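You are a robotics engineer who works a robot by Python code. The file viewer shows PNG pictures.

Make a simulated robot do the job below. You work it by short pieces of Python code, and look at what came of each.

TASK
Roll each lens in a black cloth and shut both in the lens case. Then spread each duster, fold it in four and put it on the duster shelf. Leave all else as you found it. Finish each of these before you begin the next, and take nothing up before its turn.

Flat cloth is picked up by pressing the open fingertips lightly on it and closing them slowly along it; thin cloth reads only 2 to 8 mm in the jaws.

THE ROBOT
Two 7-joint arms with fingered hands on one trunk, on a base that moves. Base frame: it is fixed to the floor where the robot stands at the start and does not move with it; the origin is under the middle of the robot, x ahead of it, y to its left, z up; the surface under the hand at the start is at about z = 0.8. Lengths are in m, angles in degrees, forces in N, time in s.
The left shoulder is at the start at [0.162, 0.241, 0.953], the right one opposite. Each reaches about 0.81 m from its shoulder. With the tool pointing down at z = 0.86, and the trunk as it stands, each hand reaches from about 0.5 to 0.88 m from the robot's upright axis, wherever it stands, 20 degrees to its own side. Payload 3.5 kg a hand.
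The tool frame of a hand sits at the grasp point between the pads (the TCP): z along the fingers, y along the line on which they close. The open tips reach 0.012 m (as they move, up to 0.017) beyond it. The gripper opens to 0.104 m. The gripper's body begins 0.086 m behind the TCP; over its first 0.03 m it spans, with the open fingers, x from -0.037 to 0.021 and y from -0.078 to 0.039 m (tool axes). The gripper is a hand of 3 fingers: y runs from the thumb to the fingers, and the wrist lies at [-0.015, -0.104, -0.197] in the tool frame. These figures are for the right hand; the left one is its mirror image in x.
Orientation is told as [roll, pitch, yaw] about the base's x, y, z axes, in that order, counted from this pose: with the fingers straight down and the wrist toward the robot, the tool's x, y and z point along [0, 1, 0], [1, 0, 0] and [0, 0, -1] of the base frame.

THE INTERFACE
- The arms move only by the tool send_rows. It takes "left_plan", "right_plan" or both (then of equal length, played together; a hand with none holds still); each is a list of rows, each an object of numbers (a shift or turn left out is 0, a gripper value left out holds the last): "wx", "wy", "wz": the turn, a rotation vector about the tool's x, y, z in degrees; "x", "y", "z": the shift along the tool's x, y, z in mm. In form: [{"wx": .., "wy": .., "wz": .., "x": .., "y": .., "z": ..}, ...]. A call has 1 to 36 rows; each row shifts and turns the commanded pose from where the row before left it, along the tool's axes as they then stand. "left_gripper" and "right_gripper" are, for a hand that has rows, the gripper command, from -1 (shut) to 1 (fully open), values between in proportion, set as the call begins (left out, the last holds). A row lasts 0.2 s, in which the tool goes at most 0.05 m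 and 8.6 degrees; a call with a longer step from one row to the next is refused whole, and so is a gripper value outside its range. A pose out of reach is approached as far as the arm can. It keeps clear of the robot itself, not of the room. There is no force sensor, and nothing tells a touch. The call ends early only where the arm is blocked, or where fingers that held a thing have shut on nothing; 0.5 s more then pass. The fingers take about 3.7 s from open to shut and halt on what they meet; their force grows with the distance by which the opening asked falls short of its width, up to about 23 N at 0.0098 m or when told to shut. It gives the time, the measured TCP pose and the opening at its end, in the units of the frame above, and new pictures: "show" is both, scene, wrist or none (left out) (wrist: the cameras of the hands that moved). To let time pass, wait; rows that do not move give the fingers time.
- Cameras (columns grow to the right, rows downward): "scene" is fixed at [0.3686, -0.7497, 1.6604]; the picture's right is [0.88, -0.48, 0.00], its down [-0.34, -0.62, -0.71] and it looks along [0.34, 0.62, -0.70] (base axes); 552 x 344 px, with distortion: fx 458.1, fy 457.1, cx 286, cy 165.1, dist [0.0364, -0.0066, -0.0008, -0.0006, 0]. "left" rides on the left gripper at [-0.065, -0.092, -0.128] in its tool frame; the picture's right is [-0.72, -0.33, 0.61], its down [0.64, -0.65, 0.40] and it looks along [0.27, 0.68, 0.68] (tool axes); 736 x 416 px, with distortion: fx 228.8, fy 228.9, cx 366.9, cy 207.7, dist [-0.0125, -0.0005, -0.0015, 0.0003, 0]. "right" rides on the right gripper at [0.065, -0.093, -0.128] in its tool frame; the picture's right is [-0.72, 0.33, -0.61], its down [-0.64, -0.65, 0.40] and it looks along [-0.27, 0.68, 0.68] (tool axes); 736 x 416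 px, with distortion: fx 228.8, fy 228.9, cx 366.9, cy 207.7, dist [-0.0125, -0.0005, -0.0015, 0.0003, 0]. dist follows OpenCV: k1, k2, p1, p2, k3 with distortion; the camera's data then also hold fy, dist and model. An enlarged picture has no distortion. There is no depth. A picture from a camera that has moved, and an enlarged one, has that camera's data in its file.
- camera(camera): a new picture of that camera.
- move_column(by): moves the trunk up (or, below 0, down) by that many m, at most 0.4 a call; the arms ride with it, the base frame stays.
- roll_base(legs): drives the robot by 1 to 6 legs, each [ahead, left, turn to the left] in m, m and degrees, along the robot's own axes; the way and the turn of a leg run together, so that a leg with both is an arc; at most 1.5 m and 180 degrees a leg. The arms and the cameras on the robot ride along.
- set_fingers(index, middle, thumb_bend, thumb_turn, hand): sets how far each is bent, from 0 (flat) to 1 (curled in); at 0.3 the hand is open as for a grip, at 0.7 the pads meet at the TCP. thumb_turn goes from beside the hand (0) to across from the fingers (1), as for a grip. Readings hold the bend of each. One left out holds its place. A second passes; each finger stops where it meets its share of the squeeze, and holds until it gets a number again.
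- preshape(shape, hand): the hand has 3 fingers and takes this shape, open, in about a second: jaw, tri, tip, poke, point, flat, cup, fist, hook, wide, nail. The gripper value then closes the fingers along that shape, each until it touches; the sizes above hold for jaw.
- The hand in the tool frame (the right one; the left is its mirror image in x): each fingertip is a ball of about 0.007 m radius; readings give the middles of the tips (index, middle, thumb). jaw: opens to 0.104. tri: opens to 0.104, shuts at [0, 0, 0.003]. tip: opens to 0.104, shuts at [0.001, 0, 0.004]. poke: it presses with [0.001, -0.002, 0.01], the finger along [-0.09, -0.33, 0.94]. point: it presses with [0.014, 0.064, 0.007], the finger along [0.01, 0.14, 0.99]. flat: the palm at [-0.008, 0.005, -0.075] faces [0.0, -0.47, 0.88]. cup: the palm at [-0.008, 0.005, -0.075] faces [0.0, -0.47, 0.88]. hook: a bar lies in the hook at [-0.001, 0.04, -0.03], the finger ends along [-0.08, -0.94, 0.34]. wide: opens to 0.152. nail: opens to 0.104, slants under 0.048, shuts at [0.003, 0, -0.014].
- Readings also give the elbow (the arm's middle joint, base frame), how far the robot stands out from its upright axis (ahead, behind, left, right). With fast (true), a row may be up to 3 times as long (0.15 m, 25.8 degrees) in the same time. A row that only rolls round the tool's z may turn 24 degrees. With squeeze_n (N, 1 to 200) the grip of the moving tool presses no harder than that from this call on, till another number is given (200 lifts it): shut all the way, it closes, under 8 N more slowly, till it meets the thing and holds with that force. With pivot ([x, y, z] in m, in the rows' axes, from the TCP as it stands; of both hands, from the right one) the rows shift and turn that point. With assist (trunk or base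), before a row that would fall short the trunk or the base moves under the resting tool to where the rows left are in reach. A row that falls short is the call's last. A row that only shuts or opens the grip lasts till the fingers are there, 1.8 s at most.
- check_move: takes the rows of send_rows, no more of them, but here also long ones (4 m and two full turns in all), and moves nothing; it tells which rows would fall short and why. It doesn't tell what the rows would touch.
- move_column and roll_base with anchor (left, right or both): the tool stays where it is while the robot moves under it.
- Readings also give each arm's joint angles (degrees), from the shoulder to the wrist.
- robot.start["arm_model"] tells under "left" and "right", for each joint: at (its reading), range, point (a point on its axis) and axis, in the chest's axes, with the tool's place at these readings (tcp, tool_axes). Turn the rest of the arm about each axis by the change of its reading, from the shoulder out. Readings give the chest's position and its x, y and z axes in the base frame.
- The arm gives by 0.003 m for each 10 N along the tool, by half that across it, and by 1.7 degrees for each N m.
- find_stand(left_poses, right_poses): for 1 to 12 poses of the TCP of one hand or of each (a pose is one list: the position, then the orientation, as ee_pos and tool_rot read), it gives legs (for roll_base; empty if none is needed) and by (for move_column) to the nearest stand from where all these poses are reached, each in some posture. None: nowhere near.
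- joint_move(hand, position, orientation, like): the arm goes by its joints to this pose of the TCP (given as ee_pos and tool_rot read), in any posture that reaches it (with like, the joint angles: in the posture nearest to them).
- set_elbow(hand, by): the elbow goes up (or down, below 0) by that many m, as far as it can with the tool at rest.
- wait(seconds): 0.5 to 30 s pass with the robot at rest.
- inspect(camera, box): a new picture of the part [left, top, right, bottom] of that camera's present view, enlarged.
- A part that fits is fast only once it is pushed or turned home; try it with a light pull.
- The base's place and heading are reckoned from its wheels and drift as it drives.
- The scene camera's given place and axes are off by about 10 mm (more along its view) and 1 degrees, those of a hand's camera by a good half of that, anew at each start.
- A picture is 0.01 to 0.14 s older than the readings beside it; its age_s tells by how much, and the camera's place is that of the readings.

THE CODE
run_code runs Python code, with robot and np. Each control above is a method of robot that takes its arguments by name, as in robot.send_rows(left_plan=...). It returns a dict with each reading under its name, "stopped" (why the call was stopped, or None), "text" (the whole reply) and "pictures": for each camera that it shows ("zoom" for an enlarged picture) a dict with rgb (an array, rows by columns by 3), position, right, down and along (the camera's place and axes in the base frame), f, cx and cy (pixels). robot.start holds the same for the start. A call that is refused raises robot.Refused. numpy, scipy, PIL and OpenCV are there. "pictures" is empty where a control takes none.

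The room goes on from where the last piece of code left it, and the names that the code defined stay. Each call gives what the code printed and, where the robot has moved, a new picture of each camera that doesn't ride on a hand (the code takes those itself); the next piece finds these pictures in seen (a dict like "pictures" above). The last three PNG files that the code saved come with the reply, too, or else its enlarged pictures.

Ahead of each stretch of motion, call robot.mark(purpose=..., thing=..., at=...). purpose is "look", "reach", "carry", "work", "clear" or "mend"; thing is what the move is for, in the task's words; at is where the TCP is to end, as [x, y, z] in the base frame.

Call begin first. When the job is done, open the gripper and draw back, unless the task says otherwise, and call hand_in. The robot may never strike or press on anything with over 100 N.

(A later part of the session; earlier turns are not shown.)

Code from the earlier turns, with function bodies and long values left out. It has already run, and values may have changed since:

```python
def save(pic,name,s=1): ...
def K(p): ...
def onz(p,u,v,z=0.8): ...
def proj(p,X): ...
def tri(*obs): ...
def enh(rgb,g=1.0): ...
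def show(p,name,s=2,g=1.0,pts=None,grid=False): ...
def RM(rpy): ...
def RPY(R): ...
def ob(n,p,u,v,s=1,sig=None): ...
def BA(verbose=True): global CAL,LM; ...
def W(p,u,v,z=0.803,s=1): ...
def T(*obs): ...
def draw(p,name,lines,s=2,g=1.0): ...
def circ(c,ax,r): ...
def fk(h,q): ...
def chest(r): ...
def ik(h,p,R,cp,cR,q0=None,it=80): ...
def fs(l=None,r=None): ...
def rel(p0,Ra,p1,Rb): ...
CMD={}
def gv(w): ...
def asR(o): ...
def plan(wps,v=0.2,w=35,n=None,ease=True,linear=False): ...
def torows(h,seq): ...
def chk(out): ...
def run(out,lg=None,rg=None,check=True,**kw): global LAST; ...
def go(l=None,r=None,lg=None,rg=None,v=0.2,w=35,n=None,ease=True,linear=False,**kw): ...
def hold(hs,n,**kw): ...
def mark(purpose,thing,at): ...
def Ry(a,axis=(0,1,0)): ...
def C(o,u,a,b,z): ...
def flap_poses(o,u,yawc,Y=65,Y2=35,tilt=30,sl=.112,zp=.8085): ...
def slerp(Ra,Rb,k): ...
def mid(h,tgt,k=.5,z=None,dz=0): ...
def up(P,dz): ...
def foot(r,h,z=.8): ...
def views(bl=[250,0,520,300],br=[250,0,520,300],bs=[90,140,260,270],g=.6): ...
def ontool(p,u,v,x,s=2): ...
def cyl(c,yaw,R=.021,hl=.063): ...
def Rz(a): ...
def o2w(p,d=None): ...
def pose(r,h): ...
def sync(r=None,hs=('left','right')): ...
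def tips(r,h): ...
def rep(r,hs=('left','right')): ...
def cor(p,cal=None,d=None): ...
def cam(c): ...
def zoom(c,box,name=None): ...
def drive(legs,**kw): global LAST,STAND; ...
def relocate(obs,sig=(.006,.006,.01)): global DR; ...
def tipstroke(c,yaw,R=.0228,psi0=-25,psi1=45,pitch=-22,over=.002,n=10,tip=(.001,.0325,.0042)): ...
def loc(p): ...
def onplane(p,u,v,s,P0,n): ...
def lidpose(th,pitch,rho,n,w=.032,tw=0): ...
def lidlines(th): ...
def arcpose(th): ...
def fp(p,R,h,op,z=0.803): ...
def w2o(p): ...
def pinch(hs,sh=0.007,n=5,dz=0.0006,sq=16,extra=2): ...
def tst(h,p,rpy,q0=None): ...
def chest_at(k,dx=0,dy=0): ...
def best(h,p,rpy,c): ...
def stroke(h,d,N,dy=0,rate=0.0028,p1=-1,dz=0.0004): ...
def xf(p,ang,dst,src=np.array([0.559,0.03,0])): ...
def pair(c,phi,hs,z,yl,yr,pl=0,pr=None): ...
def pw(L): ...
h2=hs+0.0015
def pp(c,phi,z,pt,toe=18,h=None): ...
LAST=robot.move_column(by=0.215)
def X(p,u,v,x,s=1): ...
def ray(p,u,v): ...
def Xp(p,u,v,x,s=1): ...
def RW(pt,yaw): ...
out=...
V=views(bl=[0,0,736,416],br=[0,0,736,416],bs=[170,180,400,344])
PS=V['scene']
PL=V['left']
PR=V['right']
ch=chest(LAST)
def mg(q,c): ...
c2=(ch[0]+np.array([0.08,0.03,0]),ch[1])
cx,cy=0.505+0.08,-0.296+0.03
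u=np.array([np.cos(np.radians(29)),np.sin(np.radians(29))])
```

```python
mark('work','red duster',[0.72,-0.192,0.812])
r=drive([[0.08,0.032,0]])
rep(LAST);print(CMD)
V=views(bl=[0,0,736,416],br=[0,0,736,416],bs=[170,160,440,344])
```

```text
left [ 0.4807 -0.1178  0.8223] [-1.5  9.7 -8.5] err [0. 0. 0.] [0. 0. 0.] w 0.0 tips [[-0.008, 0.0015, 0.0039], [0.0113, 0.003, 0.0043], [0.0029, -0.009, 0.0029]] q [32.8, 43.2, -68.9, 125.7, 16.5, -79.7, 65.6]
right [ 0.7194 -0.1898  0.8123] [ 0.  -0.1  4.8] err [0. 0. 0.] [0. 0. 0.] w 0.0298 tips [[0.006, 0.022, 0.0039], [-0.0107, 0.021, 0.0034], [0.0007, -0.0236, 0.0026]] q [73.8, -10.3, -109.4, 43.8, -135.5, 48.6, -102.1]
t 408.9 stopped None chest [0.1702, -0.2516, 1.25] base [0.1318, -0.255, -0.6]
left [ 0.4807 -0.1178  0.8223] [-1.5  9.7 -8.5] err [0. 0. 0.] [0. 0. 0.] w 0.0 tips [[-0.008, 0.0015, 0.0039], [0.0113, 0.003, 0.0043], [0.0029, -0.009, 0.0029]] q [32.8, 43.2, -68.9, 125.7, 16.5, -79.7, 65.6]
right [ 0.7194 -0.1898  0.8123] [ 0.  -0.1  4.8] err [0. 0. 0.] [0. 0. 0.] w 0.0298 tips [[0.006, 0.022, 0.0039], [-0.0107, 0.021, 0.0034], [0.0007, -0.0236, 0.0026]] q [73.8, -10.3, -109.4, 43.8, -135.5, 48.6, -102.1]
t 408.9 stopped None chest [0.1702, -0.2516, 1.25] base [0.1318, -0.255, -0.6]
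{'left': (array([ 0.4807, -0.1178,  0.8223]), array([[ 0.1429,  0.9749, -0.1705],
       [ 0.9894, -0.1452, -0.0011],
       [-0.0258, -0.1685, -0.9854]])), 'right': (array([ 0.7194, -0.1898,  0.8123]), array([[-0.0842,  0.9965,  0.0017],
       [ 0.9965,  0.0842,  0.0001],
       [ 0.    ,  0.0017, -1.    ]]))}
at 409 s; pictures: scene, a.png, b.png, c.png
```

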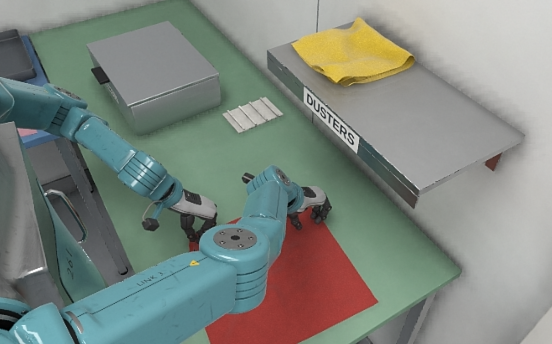

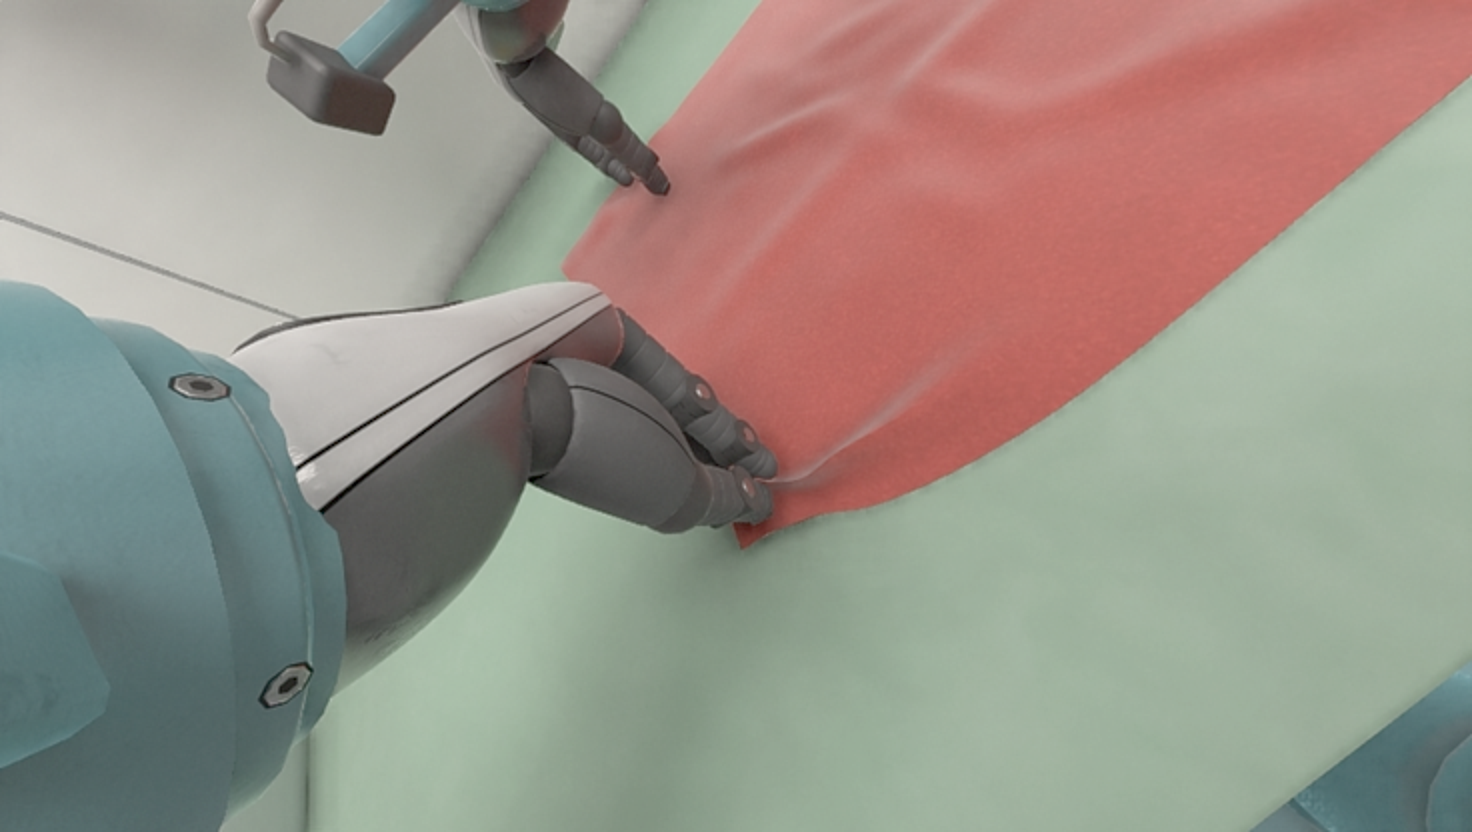

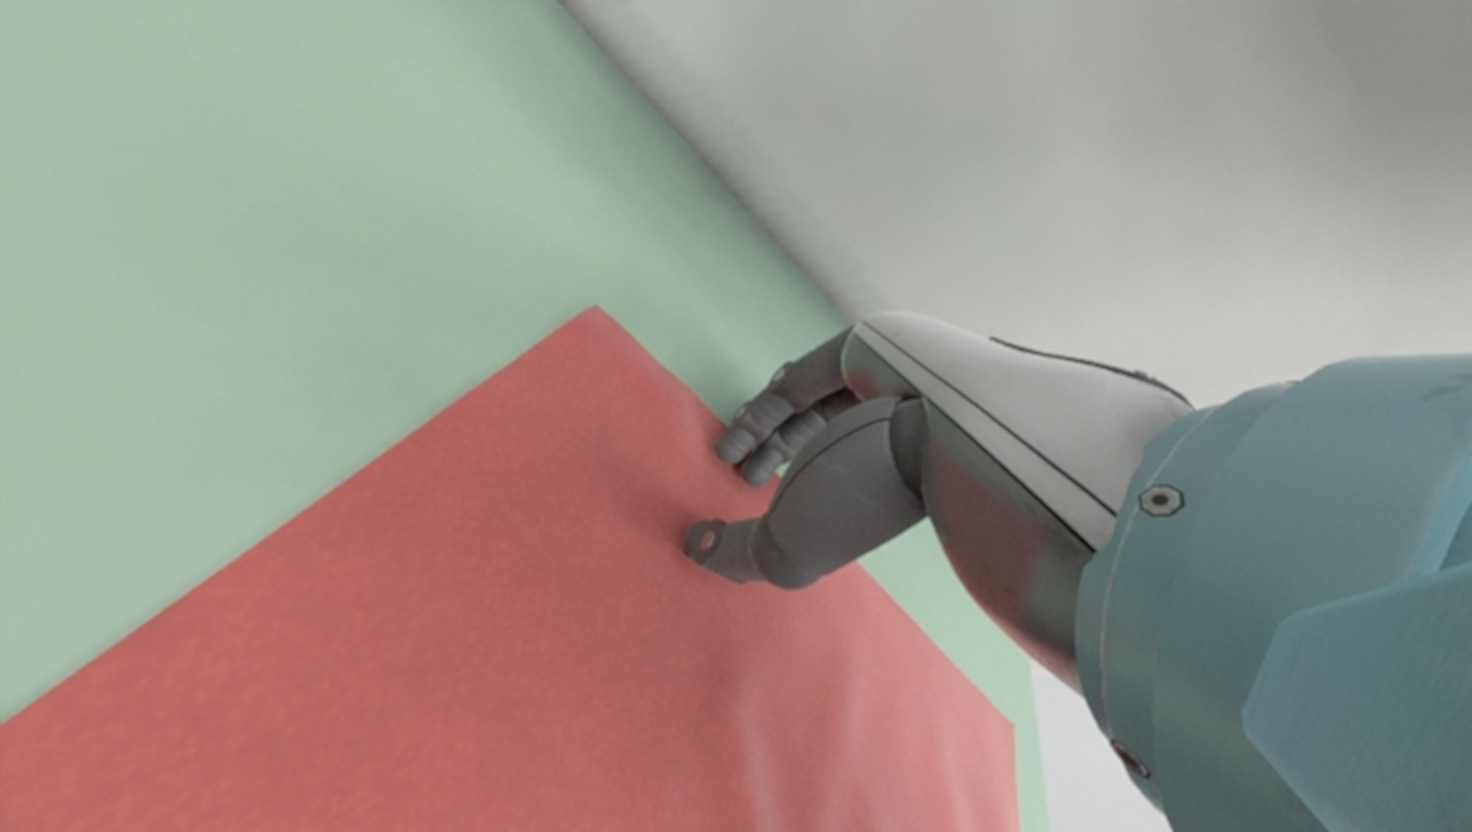

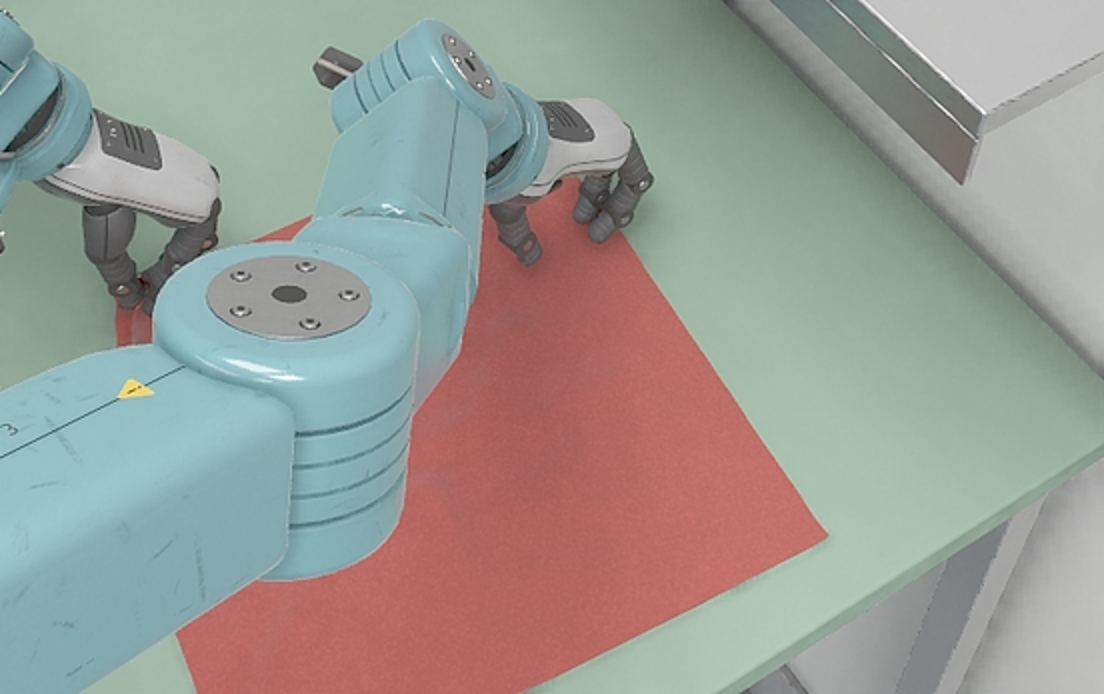

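```python
mark('clear','red duster',[0.456,-0.114,0.812])
go(l=[([0.474,-0.1165,0.8118],RW(0,-6))],v=0.04,w=15)
p,R_=CMD['left'];e=R_[:,1]
run({'left':[(p-e*0.018*min(k/7,1),R_) for k in range(1,9)]},lg=gv(0.037))
mark('reach','red duster',[0.585,-0.41,0.85])
out=plan({'left':[([0.458,-0.114,0.84],RW(0,-5)),([0.52,-0.112,0.862],RW(0,-2)),([0.578,-0.112,0.852],RW(0,0))],
          'right':[([0.712,-0.20,0.842],RW(0,4)),([0.65,-0.31,0.872],RW(0,-5)),([0.585,-0.412,0.854],RW(0,-14))]},v=0.15,w=30)
print(len(out['left']),chk(out))
run(out,rg=gv(0.037))
V=views(bl=[0,0,736,416],br=[0,0,736,416],bs=[150,160,420,344])
```

```text
left [ 0.4745 -0.1169  0.8139] [-0.2  0.  -6. ] err [ 0.5 -0.4  2.1] [-0.2  0.   0. ] w 0.0 tips [[-0.007, 0.0018, 0.0038], [0.0113, 0.003, 0.0043], [0.0029, -0.009, 0.0029]] q [26.2, 44.0, -71.8, 128.1, -2.2, -78.0, 72.2]
t 410.6 stopped None chest [0.1704, -0.2516, 1.25] base [0.1319, -0.2549, -0.6]
left [ 0.4561 -0.1145  0.8122] [-0.1  0.1 -6. ] err [0.  0.1 0.4] [-0.1  0.1  0. ] w 0.0304 tips [[-0.0059, 0.0188, 0.0029], [0.0109, 0.0218, 0.0034], [-0.0003, -0.0187, 0.0016]] q [23.7, 45.1, -72.6, 130.3, -5.1, -78.8, 73.3]
t 412.8 stopped None chest [0.1705, -0.2515, 1.25] base [0.1319, -0.2549, -0.6]
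12 ['every row is in reach']
left [ 0.5777 -0.113   0.8519] [-0.2  0.2 -0.1] err [-0.3 -1.  -0.1] [-0.2  0.2 -0.1] w 0.0366 tips [[-0.0071, 0.026, 0.0041], [0.0103, 0.0248, 0.0036], [-0.0002, -0.0273, 0.0028]] q [38.0, 37.5, -63.6, 116.9, 12.0, -80.5, 66.7]
right [ 0.5854 -0.4119  0.8534] [  0.1  -0.2 -13.8] err [ 0.4  0.1 -0.6] [ 0.  -0.2  0.2] w 0.0375 tips [[0.0056, 0.0263, 0.005], [-0.0108, 0.026, 0.0039], [0.0, -0.0261, 0.003]] q [79.2, 36.8, -112.3, 115.8, -154.6, 79.2, -67.9]
t 416.3 stopped None chest [0.1706, -0.2515, 1.2499] base [0.1319, -0.2549, -0.6]
at 416 s; pictures: scene, a.png, b.png, c.png
```

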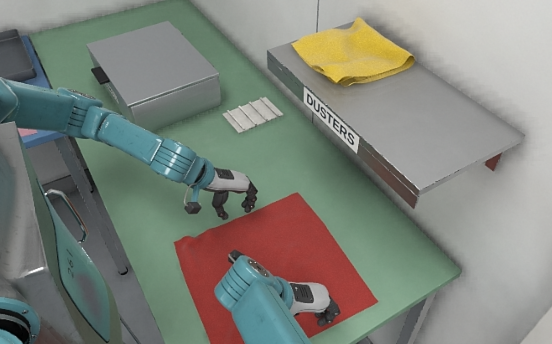

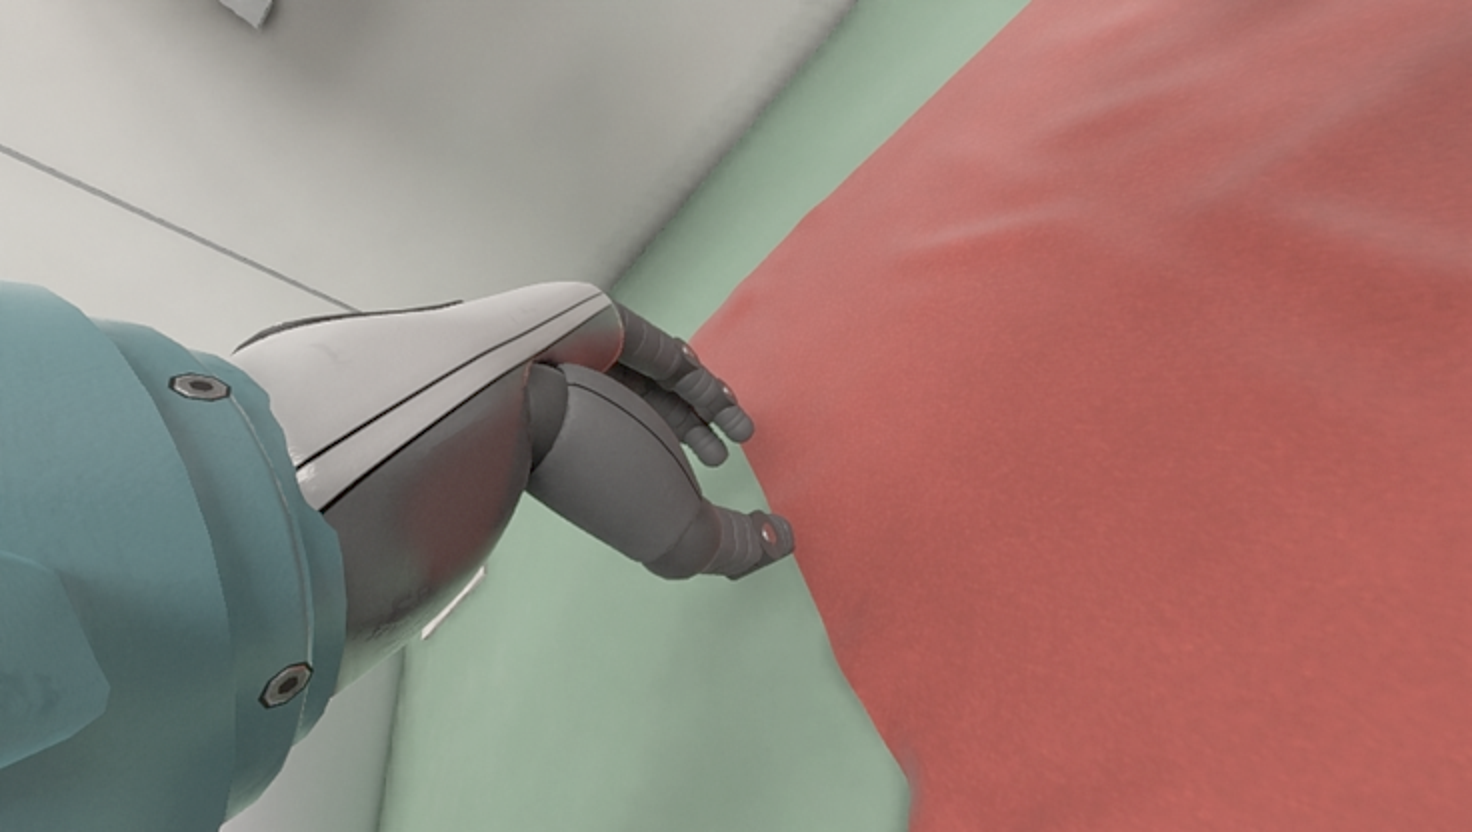

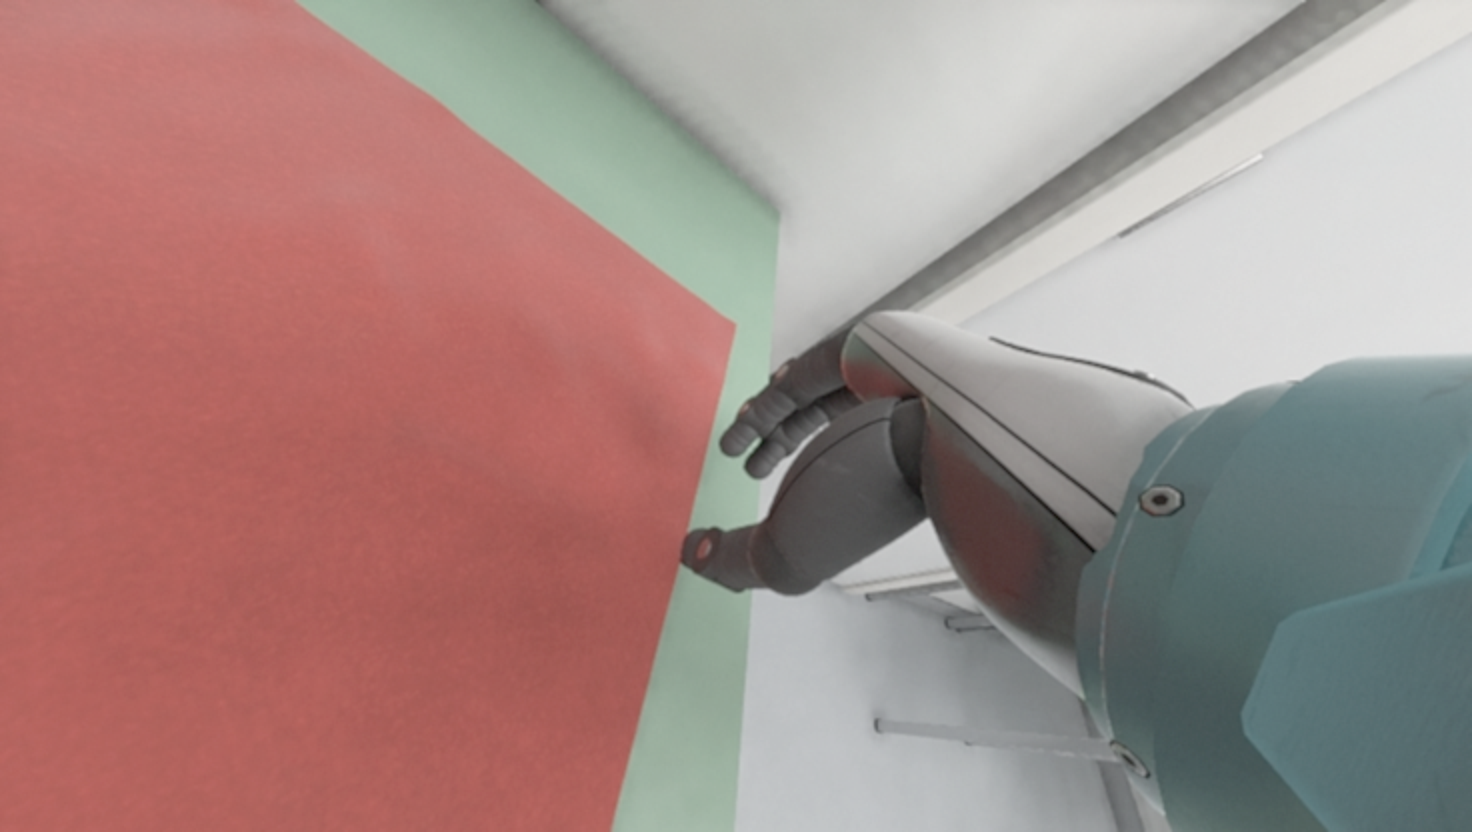

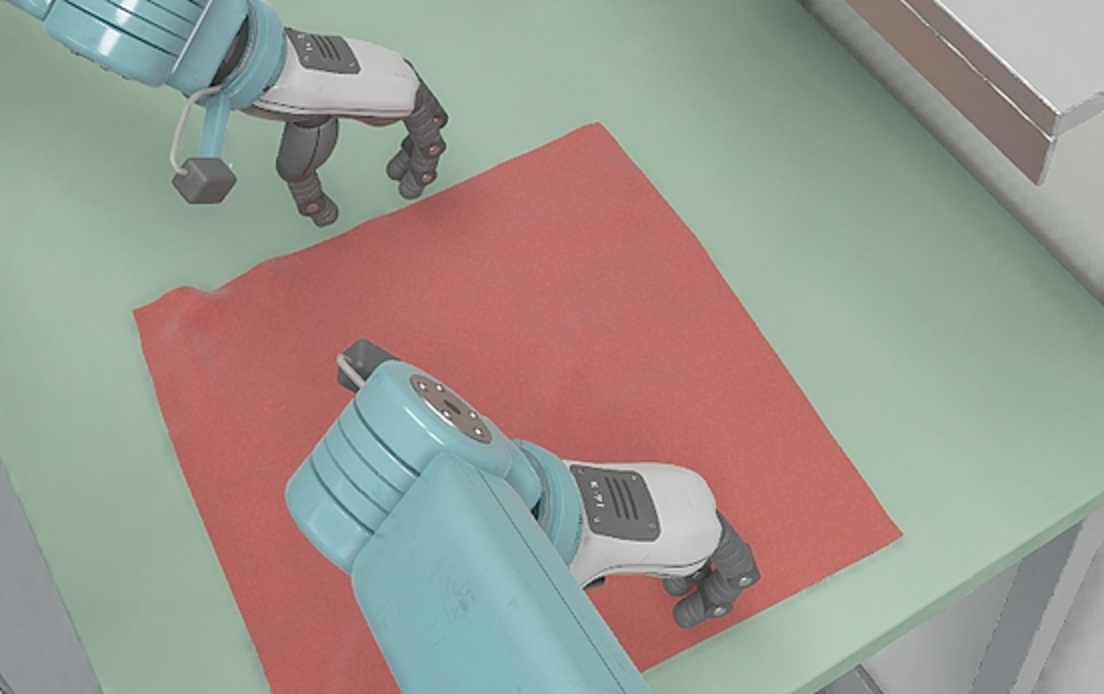

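```python
PS=V['scene'];PL=V['left'];PR=V['right']
NL=W(PS,133,311,0.802,2);FL=W(PS,599,122,0.802,2);FR=W(PS,903,535,0.802,2)
print('NL',NL,'FL',FL,'FR',FR,W(PR,736,323,0.802,2))
print('near edge',[W(PS,*uv,0.802,2) for uv in [(180,470),(272,692)]])
print('left edge S',[W(PS,*uv,0.802,2) for uv in [(330,238),(450,186)]],'L',[W(PL,*uv,0.802,2) for uv in [(750,462),(797,560),(840,665)]])
print('right edge S',[W(PS,*uv,0.802,2) for uv in [(645,668),(800,590)]],'R',[W(PR,*uv,0.802,2) for uv in [(705,455),(660,645),(612,830)]])
print('far edge',[W(PL,*uv,0.802,2) for uv in [(700,333),(1028,2)]],[W(PR,*uv,0.802,2) for uv in [(295,2),(600,225)]])
fl=cam('left');fr=cam('right');sc=cam('scene')
for p in (fl,fr,sc): print(proj(cor(p),[[0.418,-0.43,0.802]]))
print('table corner R',W(PR,780,213,0.799,2))
```

```text
NL [ 0.4324 -0.0867  0.802 ] FL [ 0.75  -0.093  0.802] FR [ 0.7465 -0.4274  0.802 ] [ 0.7467 -0.427   0.802 ]
near edge [array([ 0.42  , -0.2012,  0.802 ]), array([ 0.4171, -0.3424,  0.802 ])]
left edge S [array([ 0.5573, -0.0942,  0.802 ]), array([ 0.6406, -0.0935,  0.802 ])] L [array([ 0.6217, -0.0966,  0.802 ]), array([ 0.5602, -0.0966,  0.802 ]), array([ 0.5157, -0.0938,  0.802 ])]
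right edge S [array([ 0.5878, -0.423 ,  0.802 ]), array([ 0.6804, -0.4265,  0.802 ])] R [array([ 0.6308, -0.4256,  0.802 ]), array([ 0.5321, -0.4242,  0.802 ]), array([ 0.473 , -0.4217,  0.802 ])]
far edge [array([ 0.7458, -0.1052,  0.802 ]), array([ 0.7493, -0.3801,  0.802 ])] [array([ 0.7526, -0.1539,  0.802 ]), array([ 0.7483, -0.3163,  0.802 ])]
[[-2260623.8678   375042.0332]]
[[286.4797 555.7195]]
[[229.4417 386.4651]]
table corner R [ 0.9425 -0.4519  0.799 ]
at 416 s; pictures: none, as the robot has not moved
```

```python
mark('reach','red duster',[0.580,-0.403,0.81])
out=plan({'left':[([0.584,-0.1135,0.8092],RW(0,0))],'right':[([0.5797,-0.4035,0.8098],RW(0,-10))]},v=0.06,w=15)
print(len(out['left']),chk(out))
run(out)
if LAST['stopped'] is None:
    pinch(['left','right'],sh=0.008,n=7)
V=views(bs=[150,160,420,344])
```

```text
6 ['every row is in reach']
left [ 0.5835 -0.1149  0.8127] [-0.3 -0.1 -0.1] err [-0.5 -1.4  3.5] [-0.3 -0.1 -0.1] w 0.0378 tips [[-0.0065, 0.0255, 0.0035], [0.0112, 0.0255, 0.0033], [-0.0002, -0.0273, 0.0028]] q [35.4, 35.4, -64.8, 109.6, 8.2, -73.9, 67.0]
right [ 0.5802 -0.4033  0.812 ] [ 0.  -0.3 -9.9] err [0.5 0.2 2.2] [-0.1 -0.3  0.1] w 0.0381 tips [[0.0056, 0.0263, 0.005], [-0.0116, 0.0244, 0.0043], [-0.0016, -0.0259, 0.002]] q [74.8, 34.2, -114.9, 110.3, -160.2, 74.1, -67.9]
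t 418.0 stopped None chest [0.1696, -0.2515, 1.2502] base [0.1319, -0.2549, -0.6]
left [ 0.5923 -0.1152  0.8138] [-0.3 -0.1 -0.2] err [ 0.3 -1.7  4. ] [-0.3 -0.1 -0.2] w 0.0 tips [[-0.007, 0.0038, 0.0043], [0.0109, 0.0017, 0.0044], [0.0015, -0.0096, 0.0038]] q [36.3, 34.8, -64.4, 108.1, 9.1, -73.3, 66.1]
right [ 0.5875 -0.4042  0.8129] [ 0.  -0.1 -9.8] err [-0.1  0.7  2.5] [-0.  -0.1  0.2] w 0.0 tips [[0.0064, 0.0017, 0.0043], [-0.0106, 0.0005, 0.0039], [0.0004, -0.0106, 0.0042]] q [75.3, 34.1, -114.6, 109.1, -159.3, 73.0, -68.9]
t 420.3 stopped None chest [0.1699, -0.2516, 1.25] base [0.1319, -0.2549, -0.6]
at 421 s; pictures: scene, a.png, b.png, c.png
```

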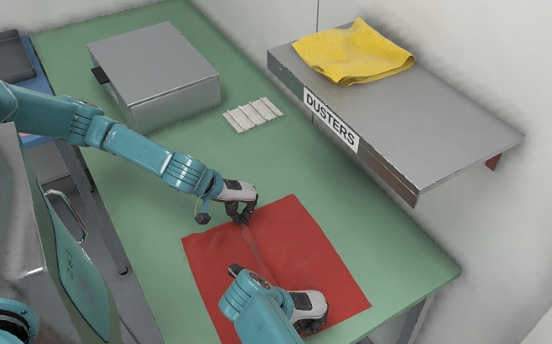

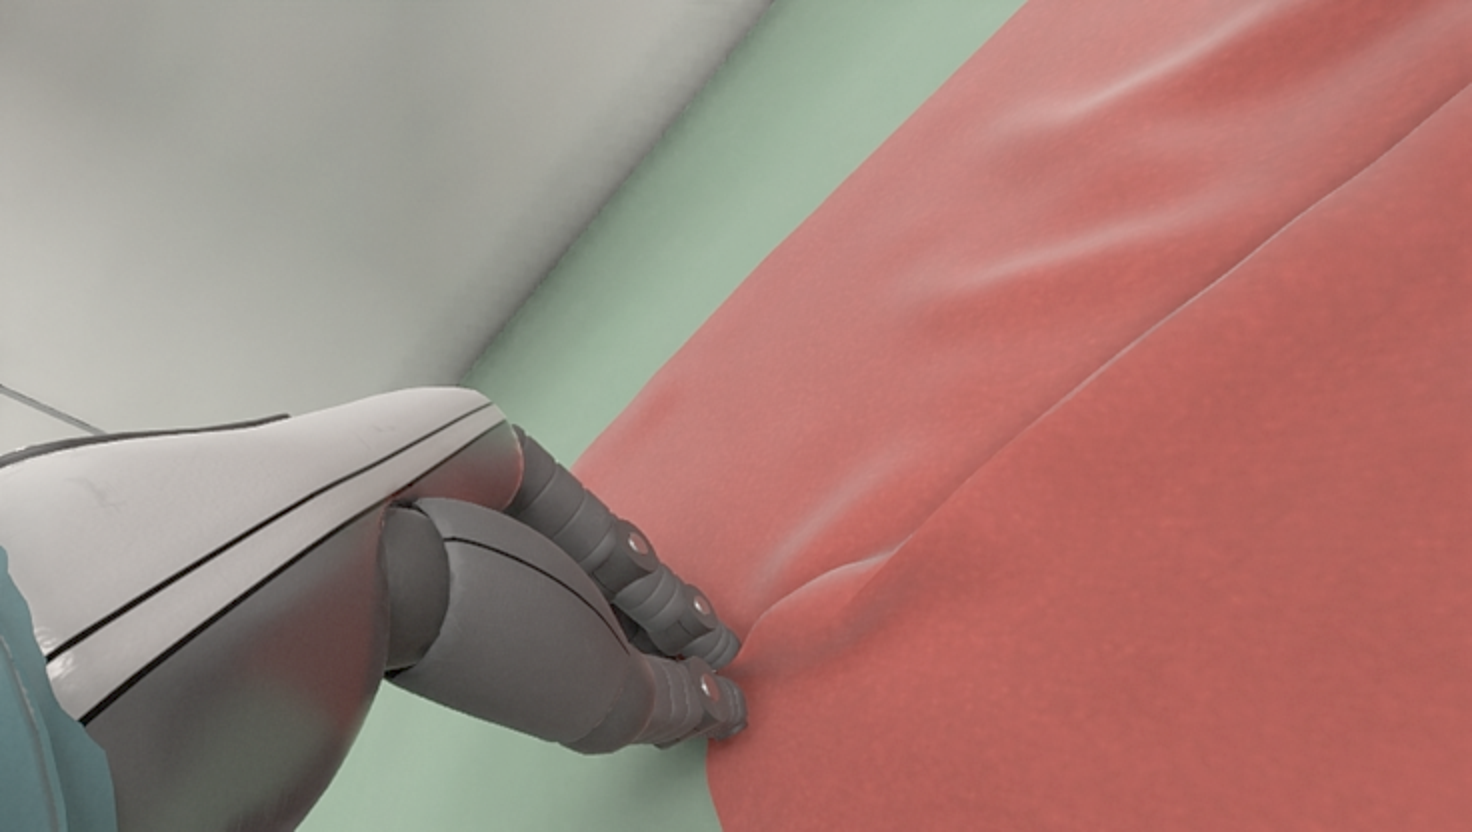

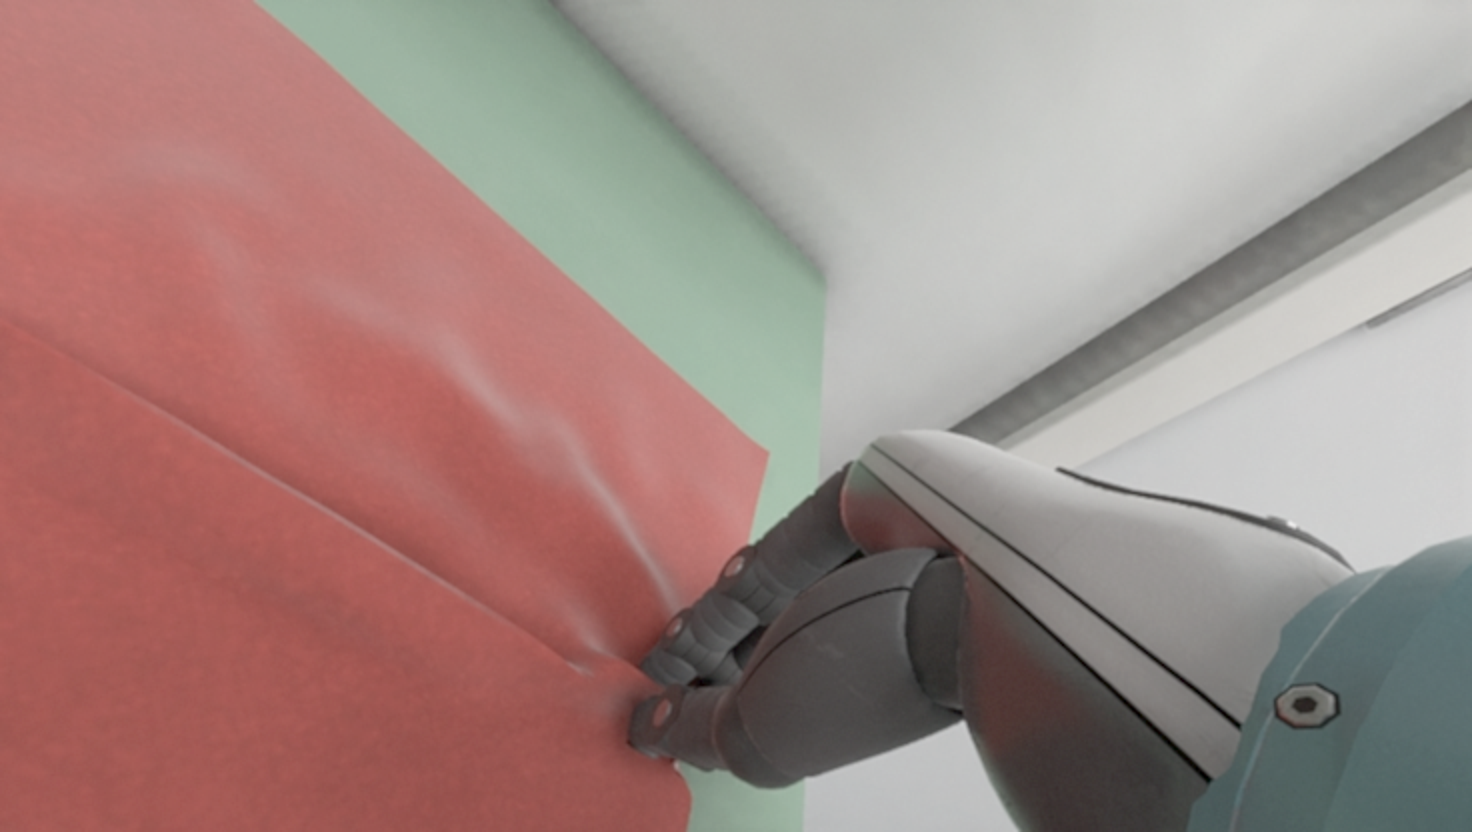

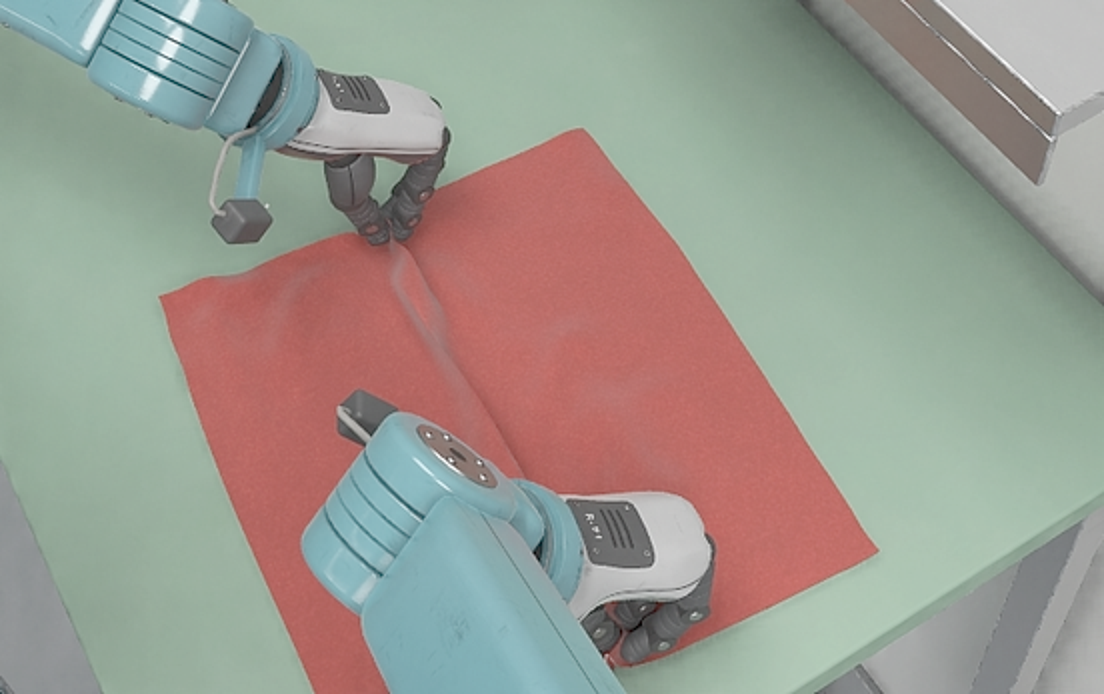

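```python
ch=chest(LAST)
hs=0.144
u=np.array([np.cos(np.radians(29)),np.sin(np.radians(29))])
st=np.array([0.555,-0.285])
L1=[pair([0.588,-0.261],89.5,hs,0.865,0,-10,2),pair([0.575,-0.27],97,hs,0.955,5,-2,5),pair(st,119,hs,0.992,20,20,5)]
print([mg(q,ch) for q in L1])
print([mg(pair(st+u*s,119,hs,z,22,22,pt),ch) for s,z,pt in [(0.03,0.963,0),(0.08,0.917,0),(0.135,0.862,0),(0.178,0.82,0)]])
e=st+u*0.178
print(e,best('left',np.r_[e-u*0.02,0.811],[0,0,-77],ch)[0],best('right',np.r_[e-u*0.14,0.811],[0,0,-41],ch)[0])
out=plan(pw(L1),v=0.12,w=25);print(len(out['left']),chk(out))
```

```text
[[29.8, 14.6], [17.2, 22.7], [7.5, 30.1]]
[[10.8, 34.9], [16.8, 35.1], [26.5, 39.1], [36.7, 20.9]]
[ 0.7107 -0.1987] 35.03670564434324 19.734137127304518
13 ['every row is in reach']
at 421 s; pictures: scene
```

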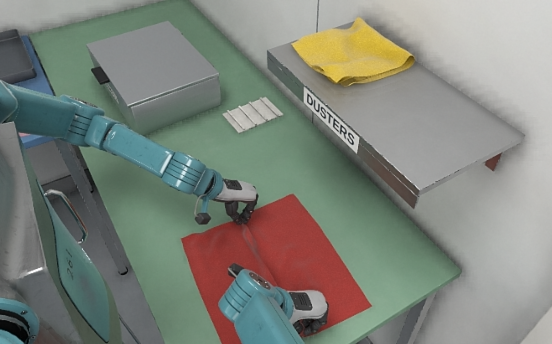

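```python
mark('work','red duster',list(L1[-1][1][0]))
run(out)
V=views(bl=[0,0,736,416],br=[0,0,736,416],bs=[150,130,420,344])
```

```text
left [ 0.4843 -0.1603  0.9915] [-0.2  5.1 20.2] err [-0.9 -1.2 -0.5] [-0.2  0.   0.2] w 0.0 tips [[-0.0019, 0.0029, 0.0045], [0.0126, 0.0006, 0.0041], [0.0023, -0.0089, 0.0034]] q [80.4, 26.5, -89.3, 137.6, 49.9, -115.0, 122.9]
right [ 0.6249 -0.4104  0.9918] [-0.1  4.9 20. ] err [ 0.   0.5 -0.2] [-0.1 -0.1  0. ] w 0.0 tips [[0.0055, 0.0032, 0.004], [-0.0103, 0.0005, 0.0039], [0.001, -0.01, 0.0035]] q [100.7, 47.1, -106.6, 115.9, -120.6, 58.0, -119.9]
t 423.9 stopped None chest [0.1706, -0.2515, 1.2503] base [0.1319, -0.2549, -0.6]
at 425 s; pictures: scene, a.png, b.png, c.png
```

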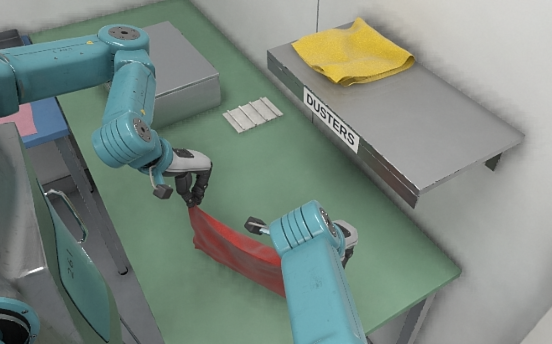

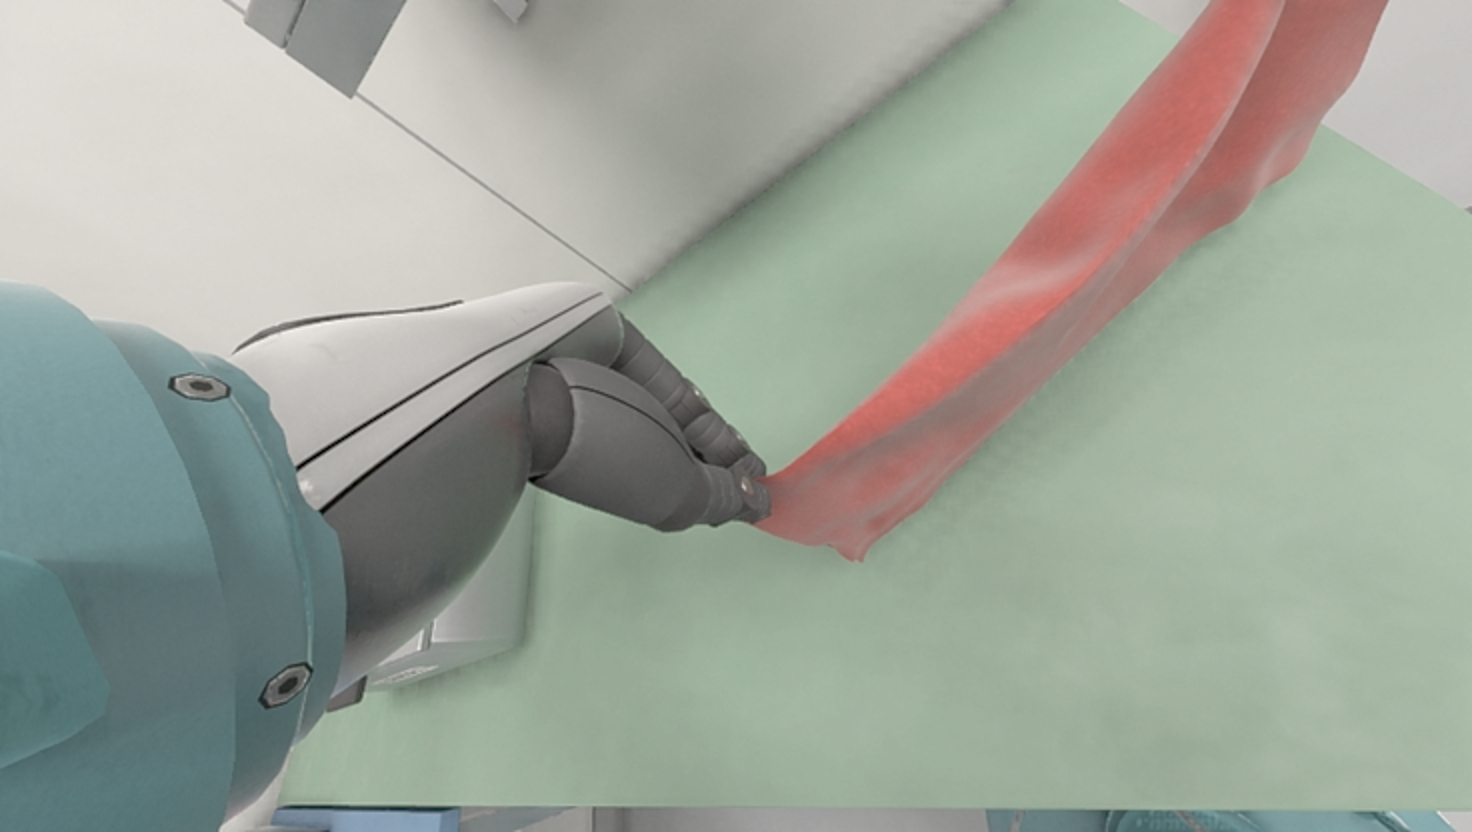

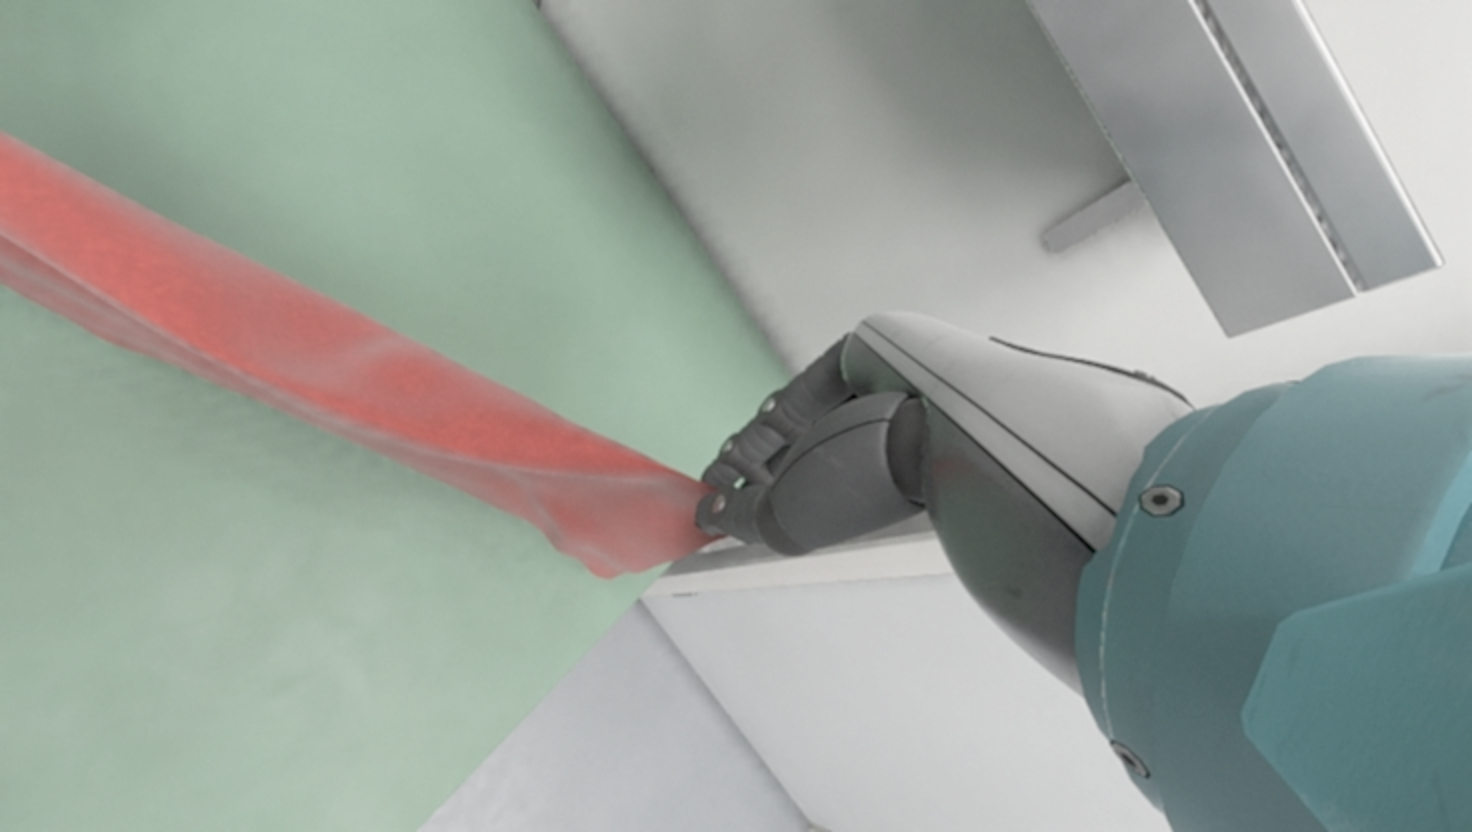

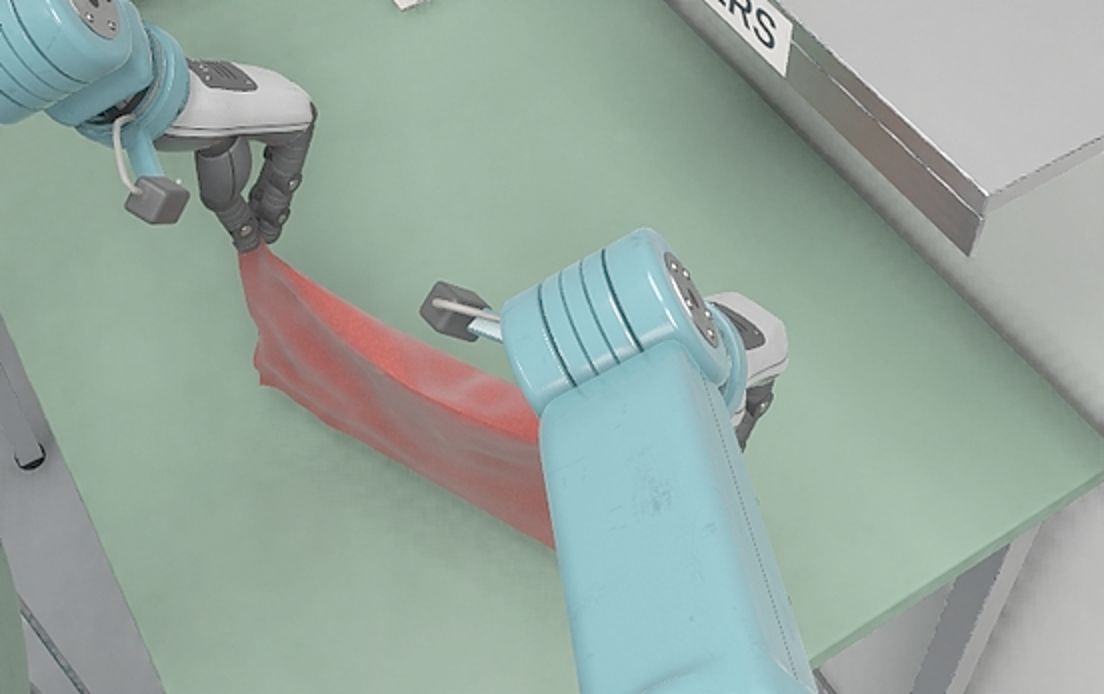

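```python
hs=0.1455
L2=[pair(st+u*s,119,hs,z,yw,yw,pt) for s,z,pt,yw in [(0.033,0.965,2,22),(0.083,0.919,0,23),(0.138,0.863,0,23),(0.180,0.821,0,22)]]
out=plan(pw(L2),v=0.11,w=25);print(len(out['left']),chk(out))
mark('work','red duster',list(L2[-1][1][0]))
run(out)
V=views(bl=[0,0,736,416],br=[0,0,736,416],bs=[170,150,440,344])
```

```text
14 ['every row is in reach']
left [ 0.6412 -0.071   0.8208] [-0.1  0.2 21.9] err [-0.7 -0.6 -0.2] [-0.2  0.1 -0.1] w 0.0 tips [[-0.0019, 0.0029, 0.0045], [0.0126, 0.0006, 0.0041], [0.0023, -0.0089, 0.0034]] q [77.1, 33.2, -110.9, 98.3, 28.9, -71.2, 110.7]
right [ 0.7825 -0.325   0.8213] [-0.2  0.1 21.9] err [-0.4 -0.   0.3] [-0.2  0.  -0.1] w 0.0 tips [[0.0055, 0.0032, 0.004], [-0.0103, 0.0005, 0.0039], [0.001, -0.01, 0.0035]] q [76.9, 8.6, -107.3, 44.9, -111.3, 29.2, -146.6]
t 431.0 stopped None chest [0.1704, -0.2515, 1.2506] base [0.1319, -0.2549, -0.6]
at 431 s; pictures: scene, a.png, b.png, c.png
```

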